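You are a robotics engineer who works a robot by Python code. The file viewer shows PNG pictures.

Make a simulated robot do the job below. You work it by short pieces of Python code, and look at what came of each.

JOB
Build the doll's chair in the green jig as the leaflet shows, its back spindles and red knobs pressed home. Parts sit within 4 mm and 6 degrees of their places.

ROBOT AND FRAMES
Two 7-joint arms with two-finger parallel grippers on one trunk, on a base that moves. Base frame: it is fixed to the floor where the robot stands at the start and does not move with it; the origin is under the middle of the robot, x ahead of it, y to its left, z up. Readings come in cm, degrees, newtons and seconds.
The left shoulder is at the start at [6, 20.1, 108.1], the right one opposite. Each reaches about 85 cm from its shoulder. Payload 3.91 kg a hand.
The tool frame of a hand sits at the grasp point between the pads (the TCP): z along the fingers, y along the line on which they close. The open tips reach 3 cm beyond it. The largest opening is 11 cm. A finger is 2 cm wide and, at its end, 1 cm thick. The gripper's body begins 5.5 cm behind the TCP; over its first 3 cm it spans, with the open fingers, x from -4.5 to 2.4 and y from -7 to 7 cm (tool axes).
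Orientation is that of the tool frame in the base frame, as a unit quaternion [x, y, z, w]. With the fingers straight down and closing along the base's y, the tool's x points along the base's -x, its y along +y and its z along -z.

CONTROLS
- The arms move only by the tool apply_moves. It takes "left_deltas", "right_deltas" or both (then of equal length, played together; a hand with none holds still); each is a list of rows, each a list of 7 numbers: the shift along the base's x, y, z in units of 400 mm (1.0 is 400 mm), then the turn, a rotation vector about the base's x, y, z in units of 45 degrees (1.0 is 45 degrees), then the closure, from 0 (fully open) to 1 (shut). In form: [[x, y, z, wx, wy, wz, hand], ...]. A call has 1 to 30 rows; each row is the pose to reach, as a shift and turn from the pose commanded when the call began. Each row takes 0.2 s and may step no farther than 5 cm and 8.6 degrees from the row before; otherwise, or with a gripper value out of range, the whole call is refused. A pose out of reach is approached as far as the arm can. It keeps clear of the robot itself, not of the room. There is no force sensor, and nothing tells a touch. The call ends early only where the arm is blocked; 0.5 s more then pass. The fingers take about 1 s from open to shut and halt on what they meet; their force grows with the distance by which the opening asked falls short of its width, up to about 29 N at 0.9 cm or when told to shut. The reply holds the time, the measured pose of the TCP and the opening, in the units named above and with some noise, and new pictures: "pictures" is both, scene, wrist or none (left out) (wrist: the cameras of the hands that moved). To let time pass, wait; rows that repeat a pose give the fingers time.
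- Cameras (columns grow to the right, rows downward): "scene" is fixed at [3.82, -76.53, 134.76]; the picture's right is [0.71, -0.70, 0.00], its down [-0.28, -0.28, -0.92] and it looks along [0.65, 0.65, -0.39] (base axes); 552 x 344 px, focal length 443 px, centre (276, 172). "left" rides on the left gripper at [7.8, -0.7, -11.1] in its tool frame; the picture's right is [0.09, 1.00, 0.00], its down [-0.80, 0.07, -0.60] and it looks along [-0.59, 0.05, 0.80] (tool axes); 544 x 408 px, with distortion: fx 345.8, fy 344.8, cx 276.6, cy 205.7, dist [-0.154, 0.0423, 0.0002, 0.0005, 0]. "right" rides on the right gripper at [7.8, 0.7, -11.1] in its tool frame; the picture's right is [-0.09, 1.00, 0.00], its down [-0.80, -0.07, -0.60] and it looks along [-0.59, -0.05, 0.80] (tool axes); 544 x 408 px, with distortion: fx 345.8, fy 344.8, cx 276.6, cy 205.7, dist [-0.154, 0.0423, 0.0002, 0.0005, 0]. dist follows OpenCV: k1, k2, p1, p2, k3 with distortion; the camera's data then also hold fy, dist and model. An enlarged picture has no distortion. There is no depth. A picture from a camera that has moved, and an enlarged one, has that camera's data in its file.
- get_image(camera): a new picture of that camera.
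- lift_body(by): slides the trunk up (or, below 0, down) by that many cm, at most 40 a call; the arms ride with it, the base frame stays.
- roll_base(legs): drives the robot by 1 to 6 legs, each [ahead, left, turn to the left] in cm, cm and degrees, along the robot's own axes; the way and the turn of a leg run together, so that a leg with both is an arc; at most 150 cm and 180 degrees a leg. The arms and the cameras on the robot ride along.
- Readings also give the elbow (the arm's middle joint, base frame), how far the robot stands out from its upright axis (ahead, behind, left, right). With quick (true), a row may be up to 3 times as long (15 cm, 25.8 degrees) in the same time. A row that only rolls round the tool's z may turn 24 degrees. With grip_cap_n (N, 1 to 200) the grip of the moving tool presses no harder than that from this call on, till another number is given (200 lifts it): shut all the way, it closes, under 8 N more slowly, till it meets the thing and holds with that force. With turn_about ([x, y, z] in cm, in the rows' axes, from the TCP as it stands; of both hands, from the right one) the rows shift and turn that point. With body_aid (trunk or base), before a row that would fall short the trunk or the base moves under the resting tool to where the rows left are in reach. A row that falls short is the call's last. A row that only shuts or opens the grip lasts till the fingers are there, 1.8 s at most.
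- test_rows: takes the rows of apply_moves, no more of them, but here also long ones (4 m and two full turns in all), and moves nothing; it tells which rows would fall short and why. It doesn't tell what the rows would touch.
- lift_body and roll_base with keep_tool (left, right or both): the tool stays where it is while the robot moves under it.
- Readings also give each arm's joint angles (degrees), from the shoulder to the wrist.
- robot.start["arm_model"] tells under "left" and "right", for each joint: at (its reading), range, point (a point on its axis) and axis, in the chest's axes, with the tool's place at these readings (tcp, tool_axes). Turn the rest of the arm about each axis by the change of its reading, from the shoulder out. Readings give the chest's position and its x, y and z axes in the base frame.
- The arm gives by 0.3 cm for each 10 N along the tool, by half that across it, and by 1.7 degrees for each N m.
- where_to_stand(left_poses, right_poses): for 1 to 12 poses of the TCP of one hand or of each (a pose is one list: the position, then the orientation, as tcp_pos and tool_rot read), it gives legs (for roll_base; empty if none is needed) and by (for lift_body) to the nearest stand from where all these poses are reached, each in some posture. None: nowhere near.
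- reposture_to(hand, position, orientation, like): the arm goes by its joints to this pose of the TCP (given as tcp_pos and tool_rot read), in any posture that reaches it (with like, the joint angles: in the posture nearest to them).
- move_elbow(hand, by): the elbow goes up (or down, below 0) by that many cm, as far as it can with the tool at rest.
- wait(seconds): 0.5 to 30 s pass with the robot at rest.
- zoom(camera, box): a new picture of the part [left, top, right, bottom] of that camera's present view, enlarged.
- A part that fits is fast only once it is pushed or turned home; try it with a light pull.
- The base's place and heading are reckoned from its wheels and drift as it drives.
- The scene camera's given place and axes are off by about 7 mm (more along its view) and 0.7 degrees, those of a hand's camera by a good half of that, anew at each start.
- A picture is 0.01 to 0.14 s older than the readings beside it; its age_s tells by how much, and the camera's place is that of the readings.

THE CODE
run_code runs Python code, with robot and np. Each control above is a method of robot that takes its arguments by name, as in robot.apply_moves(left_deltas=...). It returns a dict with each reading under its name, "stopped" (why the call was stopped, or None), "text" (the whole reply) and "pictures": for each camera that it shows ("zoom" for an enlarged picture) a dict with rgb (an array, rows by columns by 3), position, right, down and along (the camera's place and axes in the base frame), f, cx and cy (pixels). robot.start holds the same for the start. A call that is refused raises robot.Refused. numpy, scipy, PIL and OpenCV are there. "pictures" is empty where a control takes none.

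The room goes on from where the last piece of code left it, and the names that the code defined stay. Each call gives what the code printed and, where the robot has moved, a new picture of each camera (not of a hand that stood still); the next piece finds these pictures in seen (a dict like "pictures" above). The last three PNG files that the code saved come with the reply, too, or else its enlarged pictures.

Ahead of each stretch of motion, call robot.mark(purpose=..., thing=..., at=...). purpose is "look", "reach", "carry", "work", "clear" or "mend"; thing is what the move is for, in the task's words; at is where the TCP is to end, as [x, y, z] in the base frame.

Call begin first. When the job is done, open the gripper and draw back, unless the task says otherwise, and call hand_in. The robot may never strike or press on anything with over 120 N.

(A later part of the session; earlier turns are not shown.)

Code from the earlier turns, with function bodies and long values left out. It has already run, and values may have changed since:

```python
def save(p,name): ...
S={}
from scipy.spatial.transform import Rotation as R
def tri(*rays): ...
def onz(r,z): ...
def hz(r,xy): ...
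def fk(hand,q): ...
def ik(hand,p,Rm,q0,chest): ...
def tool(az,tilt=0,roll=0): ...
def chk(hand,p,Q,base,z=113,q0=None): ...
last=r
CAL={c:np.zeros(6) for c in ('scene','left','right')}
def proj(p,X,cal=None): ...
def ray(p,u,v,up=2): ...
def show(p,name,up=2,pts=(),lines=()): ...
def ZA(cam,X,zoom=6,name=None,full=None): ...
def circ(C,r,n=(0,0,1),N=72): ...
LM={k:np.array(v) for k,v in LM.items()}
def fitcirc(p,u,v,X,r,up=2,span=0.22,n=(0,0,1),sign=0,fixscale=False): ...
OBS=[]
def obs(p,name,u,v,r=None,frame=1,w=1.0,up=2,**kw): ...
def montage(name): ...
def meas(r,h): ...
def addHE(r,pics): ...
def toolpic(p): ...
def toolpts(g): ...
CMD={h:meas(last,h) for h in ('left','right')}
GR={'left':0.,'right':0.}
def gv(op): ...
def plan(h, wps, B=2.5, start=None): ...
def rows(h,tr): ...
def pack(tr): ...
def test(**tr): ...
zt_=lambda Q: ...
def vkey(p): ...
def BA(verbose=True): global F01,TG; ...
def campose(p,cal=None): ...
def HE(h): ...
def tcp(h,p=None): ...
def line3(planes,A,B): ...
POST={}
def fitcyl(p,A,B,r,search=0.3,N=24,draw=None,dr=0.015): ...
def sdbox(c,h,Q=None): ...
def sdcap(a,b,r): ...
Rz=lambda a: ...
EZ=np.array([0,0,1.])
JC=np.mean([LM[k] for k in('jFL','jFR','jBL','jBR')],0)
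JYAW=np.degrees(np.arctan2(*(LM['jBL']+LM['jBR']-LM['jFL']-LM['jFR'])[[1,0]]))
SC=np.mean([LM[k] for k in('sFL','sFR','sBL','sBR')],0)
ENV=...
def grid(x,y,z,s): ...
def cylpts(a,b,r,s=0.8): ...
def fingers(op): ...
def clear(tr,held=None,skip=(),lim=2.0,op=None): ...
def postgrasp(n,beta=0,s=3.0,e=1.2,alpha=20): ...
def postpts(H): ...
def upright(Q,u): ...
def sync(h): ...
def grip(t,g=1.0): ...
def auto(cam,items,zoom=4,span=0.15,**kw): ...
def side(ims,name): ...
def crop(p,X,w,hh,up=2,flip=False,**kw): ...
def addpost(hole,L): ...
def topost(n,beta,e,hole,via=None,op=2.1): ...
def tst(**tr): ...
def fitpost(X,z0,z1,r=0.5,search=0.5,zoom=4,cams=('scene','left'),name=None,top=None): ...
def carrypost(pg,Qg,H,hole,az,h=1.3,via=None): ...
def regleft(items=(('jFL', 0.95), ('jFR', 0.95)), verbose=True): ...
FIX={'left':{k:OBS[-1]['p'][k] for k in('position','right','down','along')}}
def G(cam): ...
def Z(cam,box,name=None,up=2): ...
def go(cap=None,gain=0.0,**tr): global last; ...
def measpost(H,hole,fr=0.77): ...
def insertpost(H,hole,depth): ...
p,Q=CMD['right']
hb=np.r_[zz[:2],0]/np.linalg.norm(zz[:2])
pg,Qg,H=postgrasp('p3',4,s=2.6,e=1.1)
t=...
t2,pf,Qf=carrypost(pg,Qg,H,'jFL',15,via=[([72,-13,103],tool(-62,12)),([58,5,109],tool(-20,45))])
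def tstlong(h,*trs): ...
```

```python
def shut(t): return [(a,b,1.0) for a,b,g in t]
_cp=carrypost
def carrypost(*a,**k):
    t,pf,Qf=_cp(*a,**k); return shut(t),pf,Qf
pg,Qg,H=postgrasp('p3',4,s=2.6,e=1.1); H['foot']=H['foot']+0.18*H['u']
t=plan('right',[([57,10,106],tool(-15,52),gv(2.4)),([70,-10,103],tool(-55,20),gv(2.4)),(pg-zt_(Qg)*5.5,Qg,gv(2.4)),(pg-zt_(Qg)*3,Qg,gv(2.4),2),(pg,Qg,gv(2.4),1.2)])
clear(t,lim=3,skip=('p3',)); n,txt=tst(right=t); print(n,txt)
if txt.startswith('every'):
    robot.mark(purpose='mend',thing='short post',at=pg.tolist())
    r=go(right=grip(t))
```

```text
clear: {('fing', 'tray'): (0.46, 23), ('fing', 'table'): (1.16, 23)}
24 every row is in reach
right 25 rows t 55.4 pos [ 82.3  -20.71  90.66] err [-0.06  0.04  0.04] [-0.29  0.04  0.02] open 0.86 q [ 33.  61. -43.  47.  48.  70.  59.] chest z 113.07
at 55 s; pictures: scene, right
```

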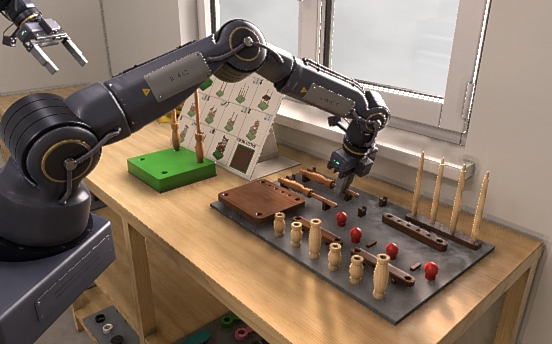

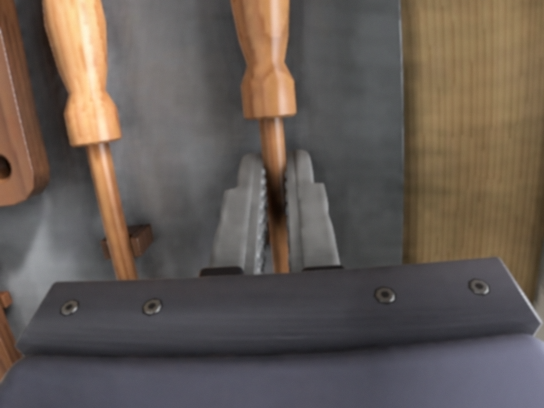

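```python
t2,pf,Qf=carrypost(pg,Qg,H,'jFL',22,via=[([72,-13,103],tool(-62,12)),([58,5,109],tool(-15,45))]); n,txt=tst(right=t2); print(n,txt,min(x[2] for x in t2))
if txt.startswith('every'):
    robot.mark(purpose='carry',thing='short post',at=pf.tolist())
    r=go(right=t2); print(last['right_elbow'])
    regleft((('jFR',.95),))
    H2=measpost(H,'jFL')
```

```text
24 every row is in reach 1.0
right 24 rows t 61.4 pos [ 55.22  27.63 105.49] err [-0.08  0.04 -0.04] [-0.    0.09  0.27] open 0.86 q [-83.  86. -73. 117.   8. -16.  60.] chest z 113.1
[9.88, 17.01, 127.09]
left residuals [array([ 0.01, -0.  ])] [ 39.37  55.62 119.56]
[0.77, 0.785] [56.88 28.18 91.67] [56.88 28.18 93.87]
[0.515, 0.5] [ 56.91  28.18 107.68] [ 56.91  28.21 109.68]
pred [56.95 28.26 91.27] [ 0.   0.  57.3] meas [56.88 28.18 91.27] [ 0.11  0.06 57.3 ] to hole [ 0.07  0.08 -1.3 ]
at 61 s; pictures: scene, right, a.png
```

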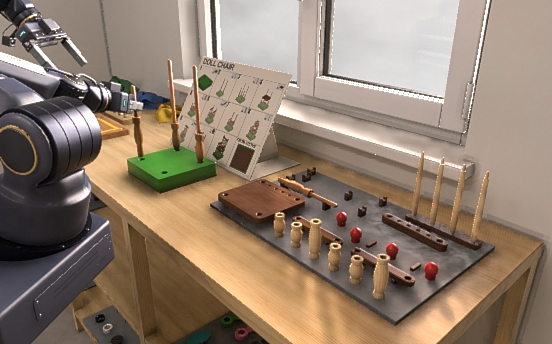

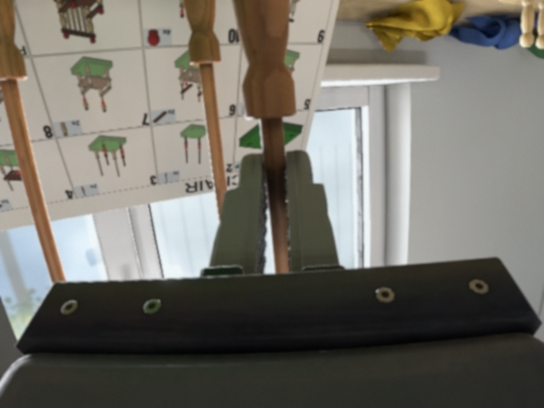

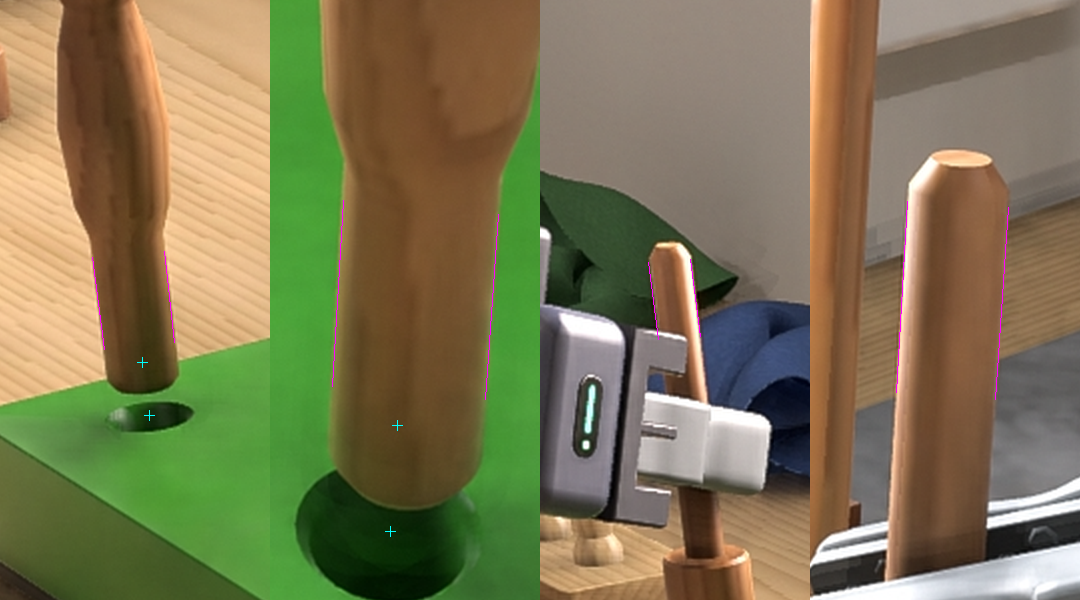

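```python
H2['foot']=H2['foot']-0.42*H2['u']
r=insertpost(H2,'jFL',3.0)
p,Q=CMD['right']; F=p+Q.apply(H2['foot']); print(F)
side([crop(ZA(c,F+[0,0,7],3.5),F+[0,0,7],500,680,flip=c=='left',pts=[F+11.2*EZ,[*LM['jBL'][:2],97.9],[*LM['jBR'][:2],97.9]]) for c in('scene','left')],'a.png')
addpost('jFL',8)
zz=zt_(Q); hb=np.r_[zz[:2],0]/np.linalg.norm(zz[:2]); GR['right']=gv(3)
pg,Qg,H=postgrasp('p1',0,s=2.6,e=1.2)
t=plan('right',[(p-hb*3.5+[0,0,1.5],Q,gv(3),2.5),([54,14,106],tool(-10,55),gv(3)),([66,-9,103],tool(-52,22),gv(2.4)),(pg-zt_(Qg)*5.5,Qg,gv(2.4)),(pg-zt_(Qg)*3,Qg,gv(2.4),2),(pg,Qg,gv(2.4),1.2)])
clear(t,lim=2.5,skip=('p1',)); print(tst(right=t))
```

```text
right 7 rows t 63.1 pos [ 55.25  27.67 101.72] err [-0.1   0.02  0.09] [ 0.22 -0.04  0.3 ] open 0.86 q [-82.  93. -70. 116.  14. -20.  62.] chest z 113.11
[56.95 28.26 86.97]
clear: {('fing', 'PjFLb'): (1.75, 0), ('fing', 'PjFL'): (0.89, 1), ('fing', 'seat'): (1.06, 25), ('fing', 'p1b'): (1.28, 25), ('fing', 'table'): (1.23, 25), ('fing', 'tray'): (0.53, 25)}
(26, 'every row is in reach')
at 63 s; pictures: scene, right, a.png
```

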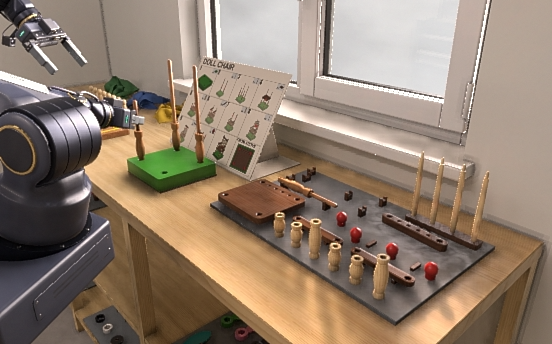

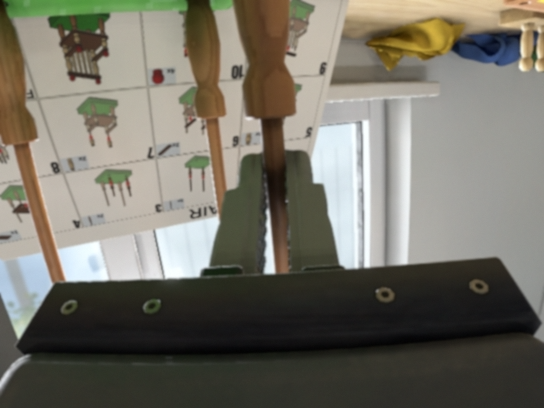

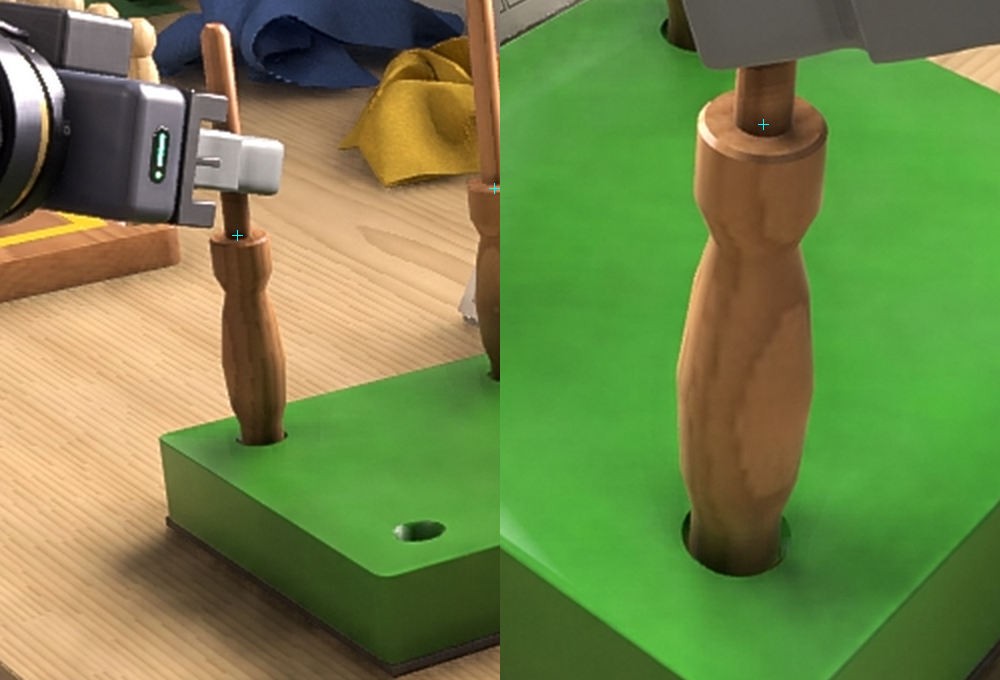

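```python
for k in('p3','p3b'): ENV.pop(k,None)
robot.mark(purpose='clear',thing='short post',at=(p-hb*3.5+[0,0,1.5]).tolist())
r=go(right=[(p,Q,gv(3))])
robot.mark(purpose='reach',thing='short post',at=pg.tolist())
r=go(right=grip(t))
H['foot']=H['foot']-0.15*H['u']
t2,pf,Qf=carrypost(pg,Qg,H,'jFR',25,via=[([68,-14,103],tool(-62,12)),([57,1,109],tool(-15,45))]); print(tst(right=t2),min(x[2] for x in t2))
clear(t2[2:],postpts(H),skip=('p1','p1b'),op=1,lim=4)
auto('right',[('sBR',.7),('sFR',.7)]); montage('a.png')
```

```text
right 1 rows t 64.1 pos [ 55.29  27.58 101.58] err [-0.06 -0.07 -0.05] [ 0.15 -0.06  0.16] open 2.96 q [-82.  93. -70. 116.  13. -20.  62.] chest z 113.1
right 27 rows t 71.0 pos [ 74.7  -20.32  90.53] err [-0.16 -0.02 -0.02] [-0.15 -0.07 -0.22] open 0.88 q [ 26.  53. -46.  69.  48.  65.  51.] chest z 113.13
(24, 'every row is in reach') 1.0
clear: {('fing', 'seat'): (2.23, 0), ('held', 'seat'): (2.5, 0), ('held', 'jig'): (1.33, 21)}
at 71 s; pictures: scene, right, a.png
```

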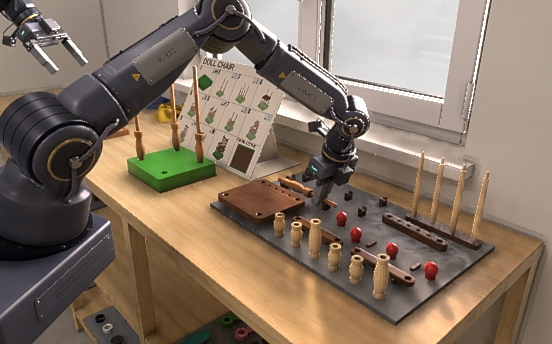

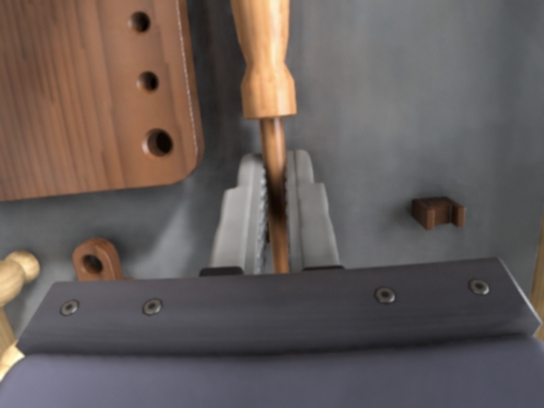

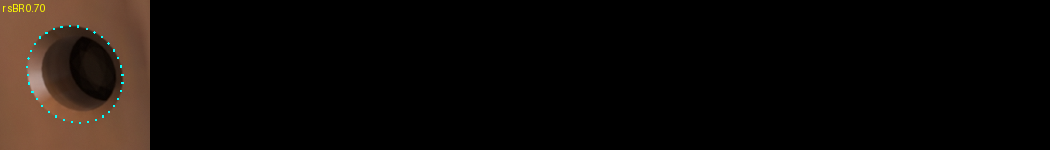

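```python
CMD['right']=(CMD['right'][0]+[-0.09,0.02,0],CMD['right'][1]); pg=CMD['right'][0]
t2,pf,Qf=carrypost(pg,Qg,H,'jFR',25,via=[([68,-14,103],tool(-62,12)),([57,1,109],tool(-15,45))])
robot.mark(purpose='carry',thing='short post',at=pf.tolist())
r=go(right=t2); print(last['right_elbow'])
for k in('p1','p1b'): ENV.pop(k,None)
regleft((('jFR',.95),))
H2=measpost(H,'jFR')
```

```text
right 24 rows t 76.6 pos [ 54.69  15.07 105.76] err [ 0.   -0.08 -0.05] [0.11 0.1  0.09] open 0.88 q [-76.  70. -72. 140.   4. -44.  48.] chest z 113.13
[15.78, 14.5, 134.57]
left residuals [array([ 0.01, -0.01])] [ 39.37  55.62 119.56]
[0.785, 0.785] [56.31 15.84 91.67] [56.32 15.82 93.87]
[0.515, 0.515] [ 56.3   15.41 107.59] [ 56.21  15.63 109.59]
pred [56.22 15.87 91.27] [-0.   0.  57.3] meas [56.32 15.86 91.27] [-0.2  -1.12 57.29] to hole [-0.1   0.01 -1.3 ]
at 77 s; pictures: scene, right, a.png
```

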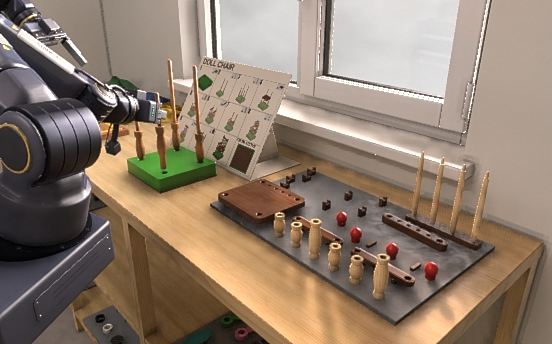

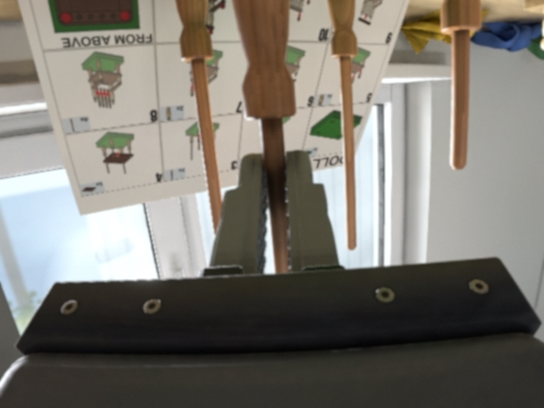

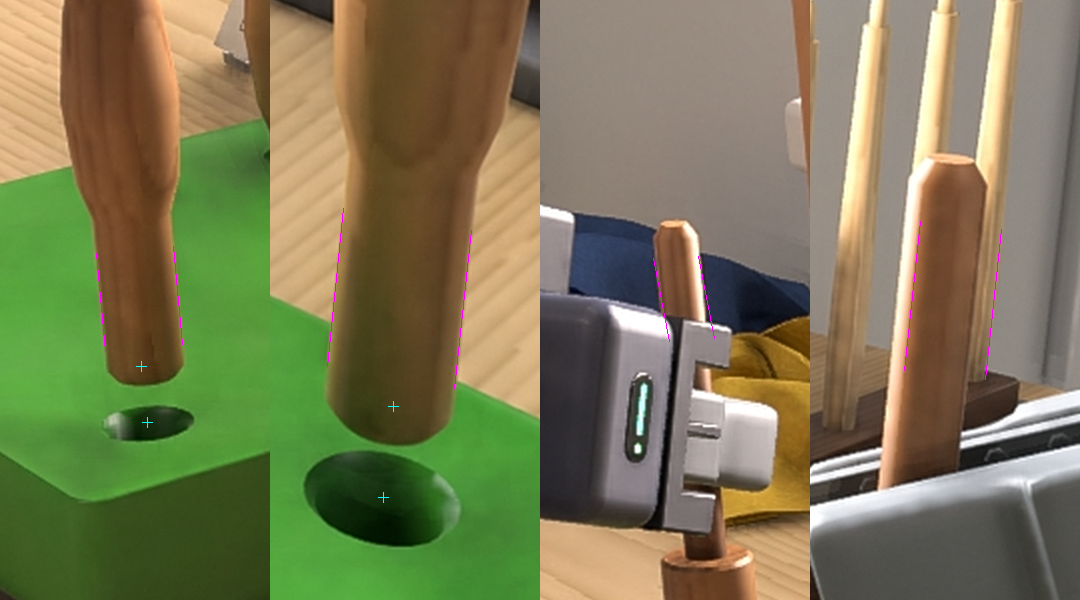

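```python
p,Q=CMD['right']; H2=dict(foot=Q.inv().apply(np.array([56.31,15.84,91.17])-p),u=H['u'],L=H['L'])
r=insertpost(H2,'jFR',3.05); addpost('jFR',8)
p,Q=CMD['right']; F=p+Q.apply(H2['foot']); print(F)
side([crop(ZA(c,F+[0,0,7],3.5),F+[0,0,7],500,680,flip=c=='left',pts=[F+11.2*EZ]+[[*LM[k][:2],97.9] for k in('jBL','jBR','jFL')]) for c in('scene','left')],'a.png')
P=ZA('left',SC,6); show(P,None).rotate(180).save('b.png'); S['Lseat2']=P
P=ZA('scene',SC-[0,3,0],5,'c.png'); S['seat3']=P
```

```text
right 8 rows t 78.6 pos [ 54.58  15.2  101.6 ] err [-0.01  0.02  0.03] [ 0.39 -0.2   0.23] open 0.88 q [-71.  79. -65. 139.  11. -51.  51.] chest z 113.11
[56.22 15.87 86.92]
at 79 s; pictures: scene, right, a.png, b.png, c.png
```

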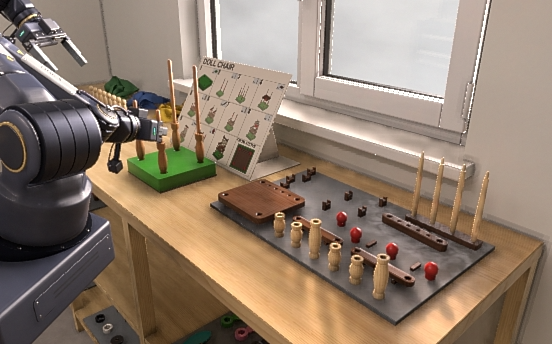

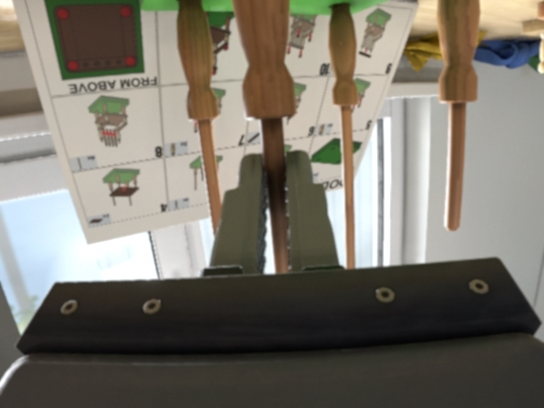

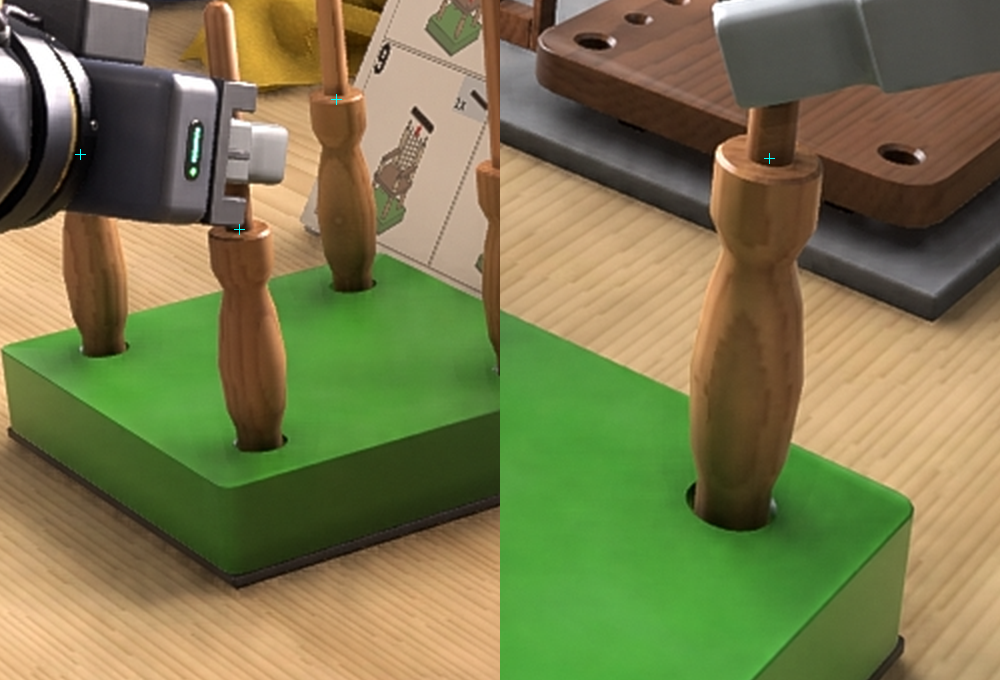

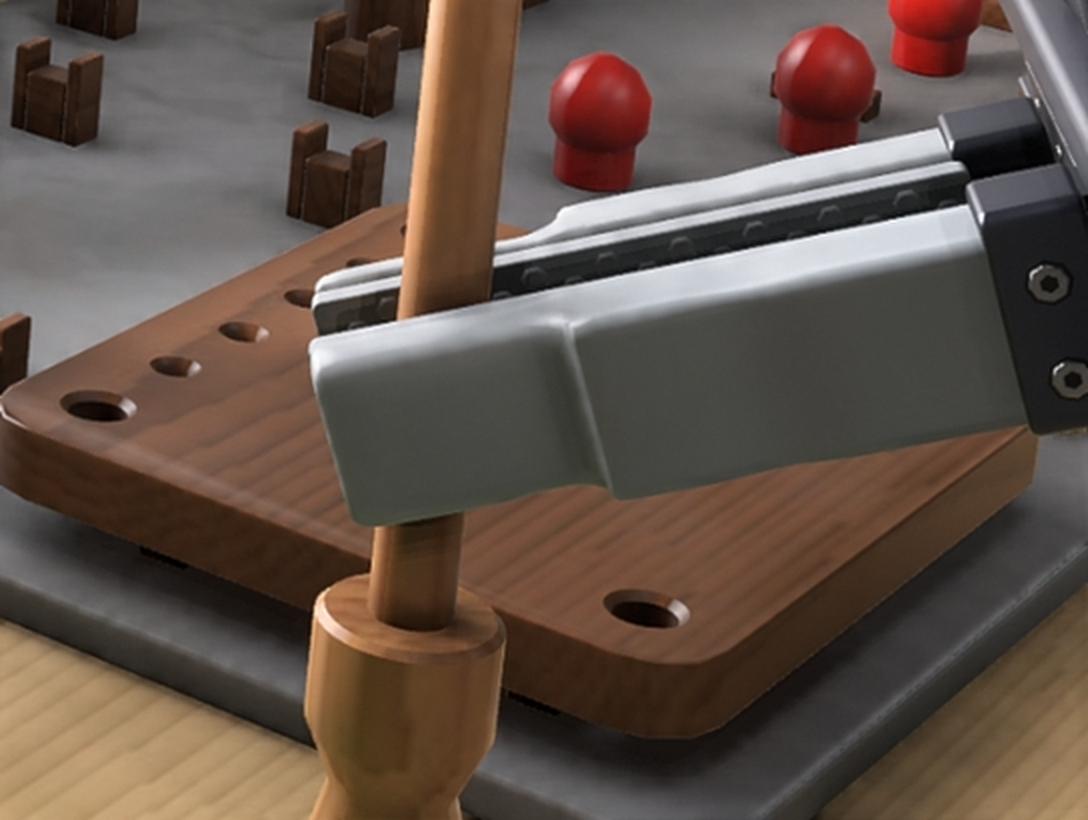

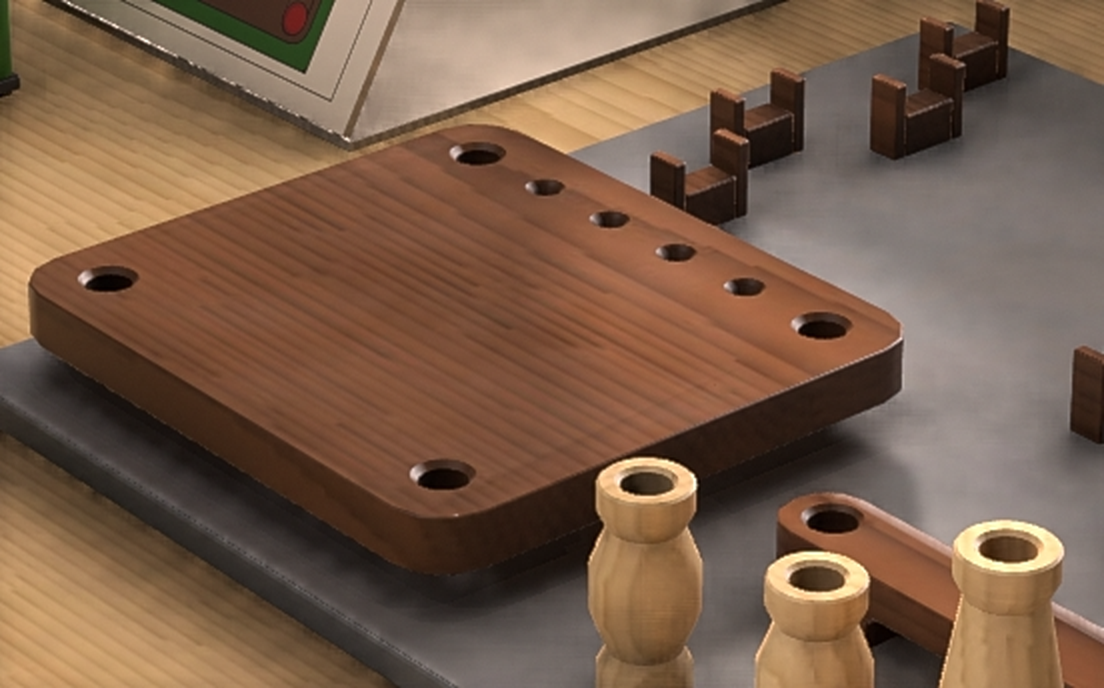

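```python
P=S['Lseat2']; rot=lambda u,v:(1087-u,819-v)
SC=np.mean([LM[k] for k in('sFL','sFR','sBL','sBR')],0); SYAW=np.degrees(np.arctan2(*(LM['sBL']+LM['sBR']-LM['sFL']-LM['sFR'])[[1,0]])); print(SC,SYAW)
loc=lambda X:Rz(-SYAW).apply(X-SC)
print('tray corner',tri(ray(S['seatc'],60,222),ray(S['R1s'],1071,386)))
ZTR=86.9
for uv in [(141,553),(187,568),(506,697),(558,714)]: print('bar',loc(onz(ray(P,*rot(*uv)),ZTR)))
for uv in [(30,440),(330,547),(560,638),(760,635),(1000,453)]: print('top edge',loc(onz(ray(P,*rot(*uv)),SC[2])))
T=onz(ray(P,*rot(560,638)),SC[2]); print('bottom',hz(ray(P,*rot(556,708)),T[:2]))
P=S['seat3']
for uv in [(60,304),(370,502),(530,498),(880,353),(800,265),(560,150)]: print('top edge',loc(onz(ray(P,*uv),SC[2])))
T=onz(ray(P,370,502),SC[2]); print('bottom',hz(ray(P,370,556),T[:2]))
for uv in [(735,220),(747,213)]: print('cradle',loc(onz(ray(P,*uv),ZTR)),onz(ray(P,*uv),ZTR))
for k in ('sFL','sFR','sBL','sBR','h1','h2','h3','h4'): print(k,loc(LM[k]))
print('tray edge',[loc(onz(ray(S['seatc'],u,v),ZTR)) for u,v in [(60,222),(790,680)]])
```

```text
[ 65.23 -10.51  89.29] -4.339318484191304
tray corner (array([57.61, -1.07, 86.88]), [0.07, 0.07])
bar [ 4.15  6.55 -2.39]
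bar [ 3.23  6.45 -2.39]
bar [-3.29  6.59 -2.39]
bar [-4.21  6.48 -2.39]
top edge [5.5  8.47 0.  ]
top edge [-0.56  8.25  0.  ]
top edge [-4.96  8.38  0.  ]
top edge [-7.28  5.85  0.  ]
top edge [-7.31 -4.23  0.  ]
bottom [60.85 -1.8  88.04]
top edge [-7.09  5.79  0.  ]
top edge [-7.46 -6.19  0.  ]
top edge [-4.79 -8.21  0.  ]
top edge [ 5.51 -8.1   0.  ]
top edge [ 7.26 -3.61  0.  ]
top edge [7.21 5.   0.  ]
bottom [ 57.31 -16.1   88.  ]
cradle [11.24  2.95 -2.39] [76.65 -8.42 86.9 ]
cradle [11.75  3.06 -2.39] [77.17 -8.35 86.9 ]
sFL [-5.48  6.19 -0.  ]
sFR [-5.54 -6.19  0.01]
sBL [ 5.55  6.2  -0.  ]
sBR [ 5.47 -6.2  -0.  ]
h1 [5.51 3.57 0.01]
h2 [5.48 1.17 0.01]
h3 [ 5.48 -1.22 -0.  ]
h4 [ 5.47 -3.62 -0.01]
tray edge [array([-8.25,  8.8 , -2.39]), array([ -8.2 , -13.17,  -2.39])]
at 79 s; pictures: none, as the robot has not moved
```

```python
RS=Rz(SYAW); W=lambda l:SC+RS.apply(l)
ENV['seat']=sdbox(SC-[0,0,.65],[7.3,8.2,.65],RS)
p,Q=CMD['right']; zz=zt_(Q); hb=np.r_[zz[:2],0]/np.linalg.norm(zz[:2]); GR['right']=gv(3)
Qpr=tool(SYAW,0); ppr=W([7.15,0,3+1.0])
tR=plan('right',[(p-hb*3.5+[0,0,1.5],Q,gv(3),2.5),([55,5,105],tool(-2,55),gv(2)),([67,-8,101],tool(SYAW,12),1),(ppr+[0,0,2],Qpr,1),(ppr,Qpr,1,1.5)])
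clear(tR,lim=3); print(tst(right=tR))
def seatpose(phi):
    # seat frame (top centre) when tipped by phi about the far bar's edge
    piv=W([4.2,0,-1.3]); Qs=RS*R.from_euler('y',phi,degrees=True); return piv+Qs.apply([-4.2,0,1.3]),Qs
ps,Qs=seatpose(20); DEP=2.8
def sub(a,n): return [a[i] for i in np.unique(np.linspace(0,len(a)-1,n).round().astype(int))]
for roll in (90,-90):
  for daz in (0,-20):
    Qrel=tool(daz,90,roll); Qn=Qs*Qrel; pn=ps+Qs.apply([-7.3,0,-.65])+(DEP-3)*zt_(Qn)
    Qt=Rz(JYAW)*Qrel; pt=JC+Rz(JYAW).apply([-7.3,0,0])+(DEP-3)*zt_(Qt)
    tL=plan('left',[([44,25,110],tool(-35,55,roll/2),gv(6)),(pn-zt_(Qn)*4.5+[0,3,2],Qn,gv(4)),(pn,Qn,gv(4),2)])
    tL2=plan('left',[(pn+[0,0,8],Qn,1),([53,5,117],Qt,1),([pt[0],pt[1],117],Qt,1),([pt[0],pt[1],98.6],Qt,1)],start=(pn,Qn))
    L=[(*CMD['left'],0)]*6+sub(tL,10)+sub(tL2,12); Rr=sub(tR,10); Rr=Rr+[Rr[-1]]*6+[(ppr+[0,-4,14],Qpr,1)]
    a,n=pack(dict(left=L,right=Rr)); print(roll,daz,pn,robot.test_rows(**a)['text'][:420])
```

```text
clear: {('fing', 'PjFRb'): (1.68, 0), ('fing', 'PjFR'): (0.91, 1), ('fing', 'seat'): (1.0, 15)}
(16, 'every row is in reach')
90 0 [ 58.67 -10.01  92.6 ] every row is in reach
90 -20 [58.69 -9.95 92.59] every row is in reach
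-90 0 [ 58.67 -10.01  92.6 ] every row is in reach
-90 -20 [58.69 -9.95 92.59] every row is in reach
at 79 s; pictures: scene
```

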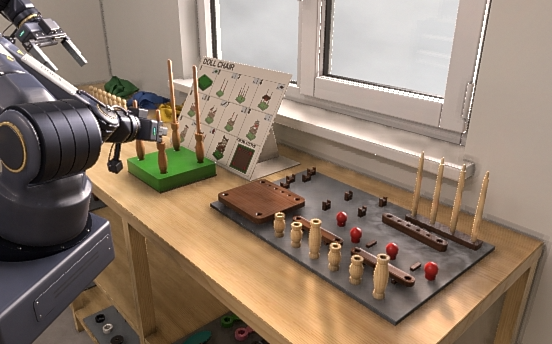

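```python
robot.mark(purpose='clear',thing='short post',at=(p-hb*3.5+[0,0,1.5]).tolist())
r=go(right=[(p,Q,gv(3))])
robot.mark(purpose='reach',thing='seat',at=ppr.tolist())
r=go(right=tR)
TIP={}; ims=[]
for k,z1 in (('jBL',115.1),('jBR',115.1),('jFL',105.9),('jFR',105.9)):
    (A,B),im=fitpost(LM[k],z1-5,z1-0.7,zoom=6,top=[z1],search=0.45); ims+=im; TIP[k]=B; print(k,A-LM[k],B-LM[k])
side(ims[:4],'a.png'); side(ims[4:],'b.png')
```

```text
right 1 rows t 79.3 pos [ 54.56  15.18 101.42] err [-0.04  0.   -0.14] [ 0.2  -0.08  0.11] open 2.98 q [-71.  80. -65. 139.  11. -51.  51.] chest z 113.09
right 16 rows t 83.5 pos [ 72.23 -11.03  93.21] err [-0.13  0.02 -0.07] [ 0.   -0.36 -0.06] open 0.0 q [ 10.  43. -34.  82.   8.  48.  -2.] chest z 113.02
jBL [ 0.03  0.   20.13] [ 0.02  0.01 24.43]
jBR [ 0.02 -0.01 20.13] [ 0.01  0.01 24.43]
jFL [ 0.04  0.01 10.93] [ 0.02  0.02 15.23]
jFR [-0.02 -0.01 10.93] [-0.03  0.01 15.23]
at 84 s; pictures: scene, right, a.png, b.png
```

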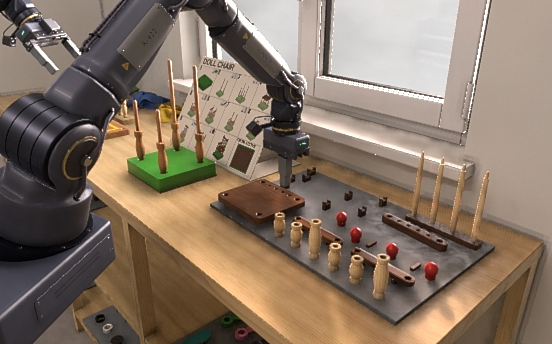

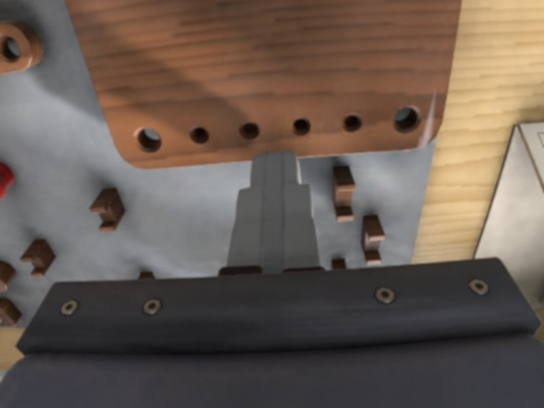

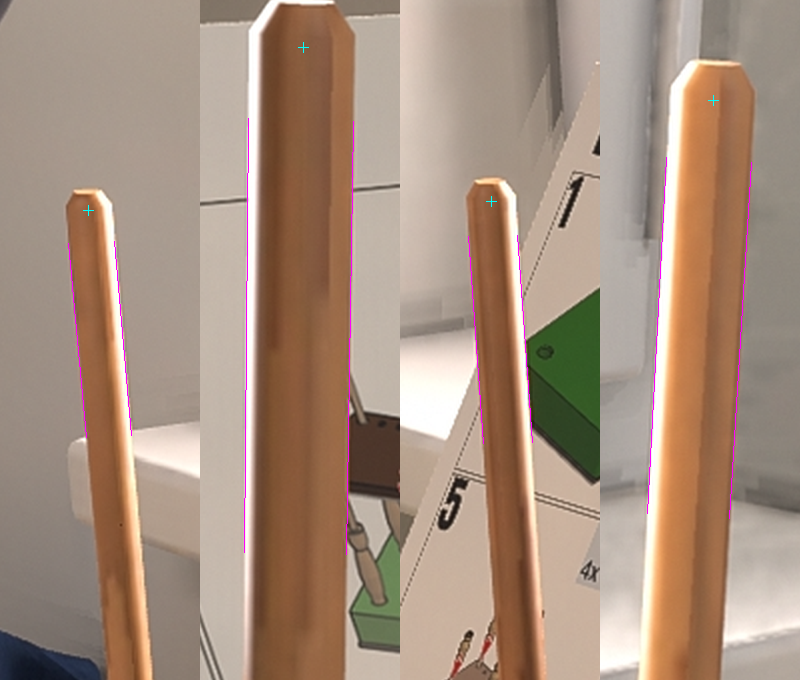

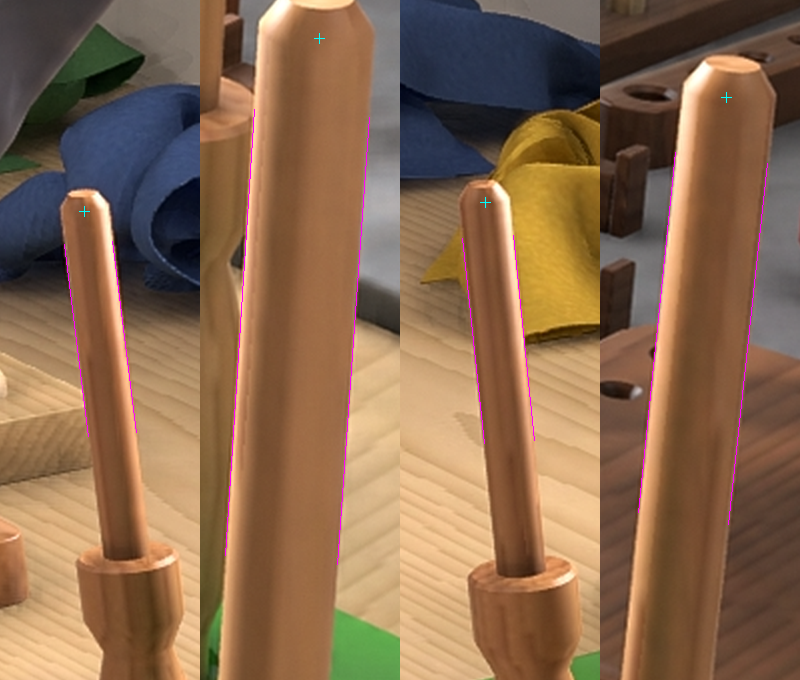

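```python
auto('right',[('sBR',.7),('sBL',.7),('h1',.48),('h2',.48),('h3',.48),('h4',.48)],span=0.12); montage('c.png'); BA(False)
print(CAL,[LM[k] for k in ('jFL','jFR','jBR','jBL','sBL','sBR')])
p,Q=CMD['right']; tipbox=p+Q.apply([[1,1,3],[1,-1,3],[-1,-1,3],[-1,1,3],[1,1,3]])
side([crop(ZA(c,p-[0,0,3],6),p-[0,0,3],540,500,flip=c=='left',lines=[tipbox]) for c in('scene','left')],'a.png')
```

```text
{'scene': array([ 0.01,  0.01, -0.  , -0.39,  1.18, -0.71]), 'left': array([-0.  , -0.  ,  0.  ,  0.32, -0.28,  0.09]), 'right': array([ 0.  , -0.  , -0.  ,  0.05, -0.39, -0.13])} [array([56.94, 28.26, 89.97]), array([56.21, 15.87, 89.97]), array([67.18, 15.24, 89.97]), array([67.9 , 27.62, 89.98]), array([71.19, -4.74, 89.29]), array([ 70.18, -17.1 ,  89.28])]
at 84 s; pictures: c.png, a.png
```

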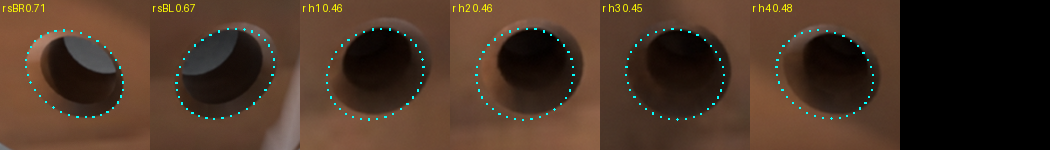

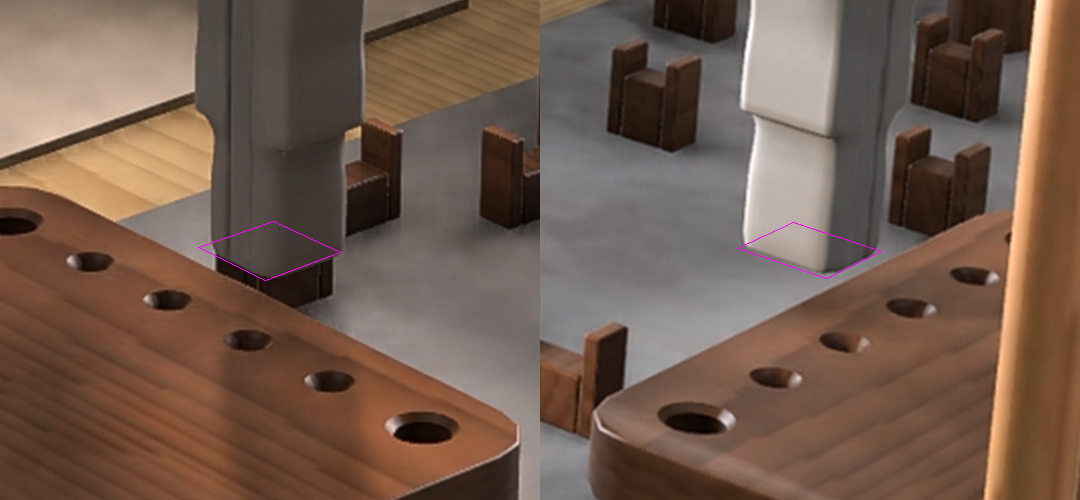

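```python
del OBS[-5:]; BA(False)
OBSPOSE=CMD['left']; LOBS=dict(FIX['left'])
pL=np.mean([tcp('left',o['p'])[0] for o in OBS if o['p']['cam']=='left' and o['p']['position'][1]>50],0); print(pL,CMD['left'][0]); CMD['left']=(pL,CMD['left'][1])
Qrel=tool(0,90,90); ps,Qs=seatpose(20); Qn=Qs*Qrel; pn=ps+Qs.apply([-7.3,0,-.65])+(DEP-3)*zt_(Qn)
pre=pn-zt_(Qn)*4.5
tL=plan('left',[([45,24,108],tool(-32,55,45),gv(6)),(pre+[-0.5,5,2],Rz(-4)*Qn,gv(3.4)),(pre,Qn,gv(3.4),2.5)])
p,Q=CMD['right']; pc=p-[0,0,0.93]; pp=pc+RS.apply([0.33,0,-0.87])
tp_=plan('right',[(pc,Q,1,0.6),(pp,Q,1,0.22)],B=1.5); tR=[(p,Q,1.)]*(len(tL)-len(tp_))+tp_
clear(tL,lim=4); print(tst(left=tL,right=tR),len(tp_))
robot.mark(purpose='work',thing='seat',at=pp.tolist())
r=go(left=tL,right=tR)
def seatlines(ps,Qs):
    o=[[-7.3,-8.2],[7.3,-8.2],[7.3,8.2],[-7.3,8.2],[-7.3,-8.2]]
    return [ps+Qs.apply([[a,b,z] for a,b in o]) for z in (0,-1.3)]
HL={'sFL':[-5.5,6.195,0],'sFR':[-5.5,-6.195,0],'sBL':[5.5,6.195,0],'sBR':[5.5,-6.195,0],'h1':[5.5,3.6,0],'h2':[5.5,1.2,0],'h3':[5.5,-1.2,0],'h4':[5.5,-3.6,0]}
S['tip']=ZA('scene',SC+[-3,0,1],4); show(S['tip'],'a.png',lines=seatlines(ps,Qs),pts=[ps+Qs.apply(v) for v in HL.values()])
Lf=G('left'); show(Lf,None,lines=[np.linspace(a,b,8) for L in seatlines(ps,Qs) for a,b in zip(L[:-1],L[1:])]).rotate(90,expand=True).save('b.png')
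```

```text
[ 46.95  44.92 115.96] [ 47.02  44.92 115.94]
clear: {('fing', 'PjFR'): (3.18, 8), ('fing', 'seat'): (2.06, 16), ('fing', 'tray'): (3.82, 16)}
(17, 'every row is in reach') 7
left 17 rows t 87.8 pos [54.36 -9.78 94.12] err [-0.09 -0.09 -0.02] [-0.09  0.38 -0.2 ] open 3.38 q [ -58.   86.   20.   86.   41.  -63. -133.] chest z 113.11
right 17 rows t 87.8 pos [ 72.77 -11.12  91.67] err [ 0.09 -0.04  0.18] [ 0.05 -0.4   0.03] open 0.0 q [ 12.  46. -33.  81.   9.  46.  -2.] chest z 113.11
at 88 s; pictures: scene, right, left, a.png, b.png
```

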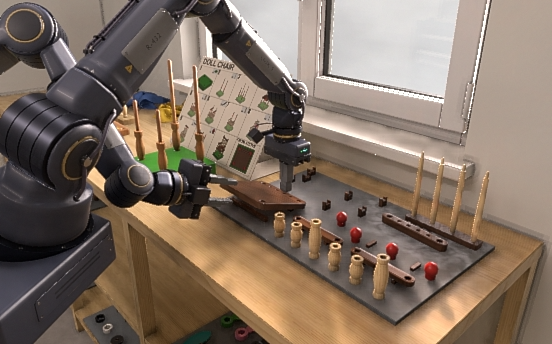

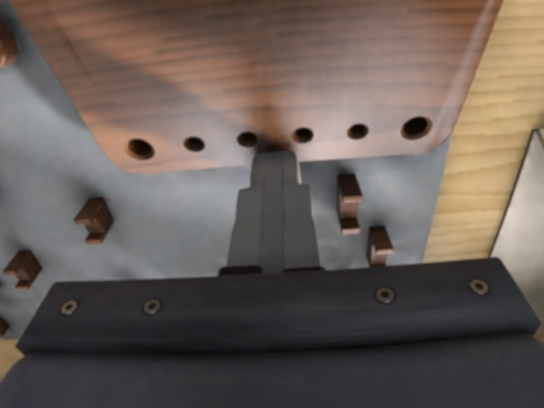

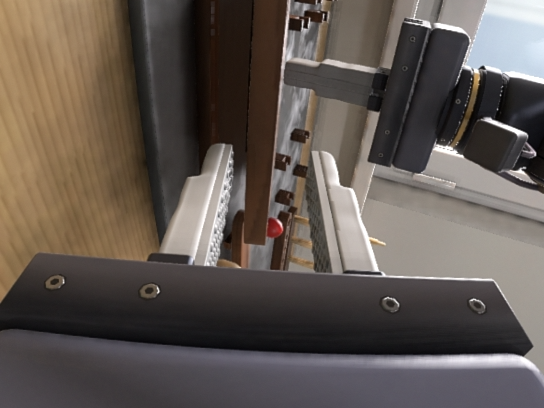

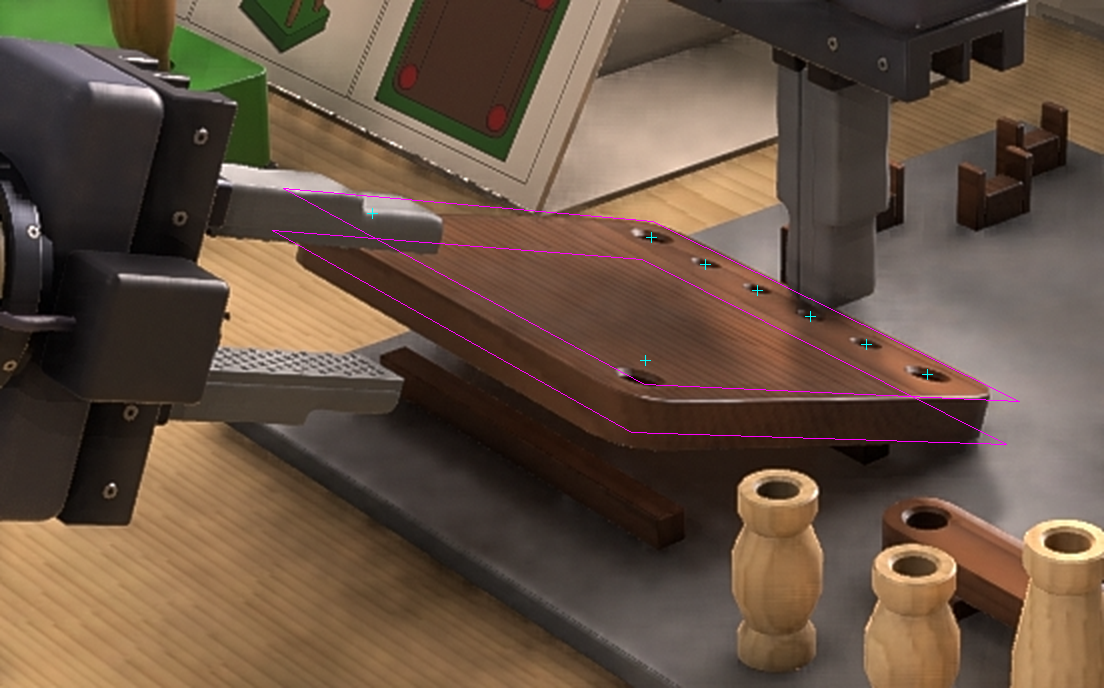

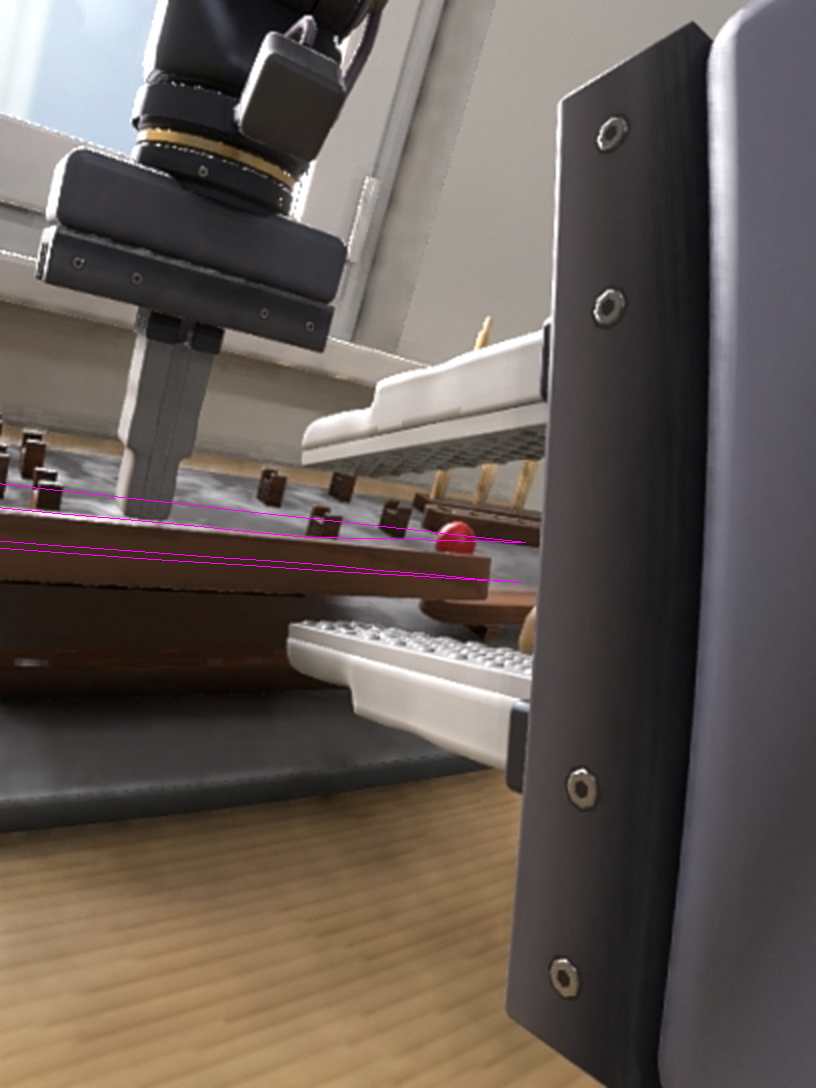

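```python
best=min((np.linalg.norm((proj(S['tip'],(lambda a:a[0]+a[1].apply(HL['sFR']))(seatpose(f)))[0]+.5)*2-.5-[640,375]),f) for f in np.arange(14,22,.1)); print(best)
DEP=3.3; ps,Qs=seatpose(best[1]); Qn=Qs*Qrel; pn=ps+Qs.apply([-7.3,0,-.65])+(DEP-3)*zt_(Qn)
CMD['left']=(CMD['left'][0]+[-.04,-.04,0],R.from_rotvec(np.radians([0,0.2,-0.1]))*CMD['left'][1])
tL=grip(plan('left',[(pn-zt_(Qn)*3.3,Qn,gv(3.2),1.0),(pn,Qn,gv(3.0),1.3)],B=1.5)); ENV.pop('seat'); clear(tL,lim=3,op=3.2)
robot.mark(purpose='reach',thing='seat',at=pn.tolist())
r=go(left=tL)
S['tip2']=ZA('scene',SC+[-3,0,1],4); show(S['tip2'],'a.png',pts=[ps+Qs.apply(v) for v in HL.values()])
```

```text
(np.float64(0.6729369289199962), np.float64(17.599999999999987))
clear: {('fing', 'tray'): (1.76, 6), ('body', 'table'): (2.26, 5), ('fing', 'table'): (2.46, 6)}
left 7 rows t 89.4 pos [55.15 -9.78 93.6 ] err [-3.82  0.26  1.61] [-0.11  1.51 -0.2 ] open 3.26 q [ -58.   87.   19.   84.   39.  -63. -132.] chest z 113.11
STOPPED None clock: 89.4
left_tcp_pos: [55.04, -9.79, 93.53]
left_tool_rot: [0.597, 0.554, 0.392, 0.427]
left_opening: 3.26
left_joint angles: [-57.8, 87.0, 19.0, 84.2, 39.1, -63.3, -131.6]
left_elbow: [30.29, 10.87, 124.74]
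left hand out of reach, approached as far as the arm can: row 2 (row 2: the arm would meet the robot's body; short by 0.3 cm and 0.0 degrees)
right_tcp_pos: [72.82, -11.0, 91.61]
right_tool_rot: [0.038, 0.999, 0.0, 0.004]
right_opening: 0.0
right_joint angles: [11.7, 45.7, -32.9, 81.0, 8.8, 46.4, -2.0]
right_elbow: [49.49, -8.45, 133.57]
left joints allow a turn about the tool's z of: [50.0, -350.0]
trunk travel left (down, up): [-57.5, 1.5]
robot x, y, heading: [7.08, 3.03, 32.7]
stands out: [53.3, 28.7, 29.5, 53.3]
chest position: [7.19, 3.0, 113.11]
chest axes: [[0.8414, 0.5404, -0.0017], [-0.5404, 0.8414, 0.0018], [0.0024, -0.0006, 1.0]]
at 89 s; pictures: scene, left, a.png
```

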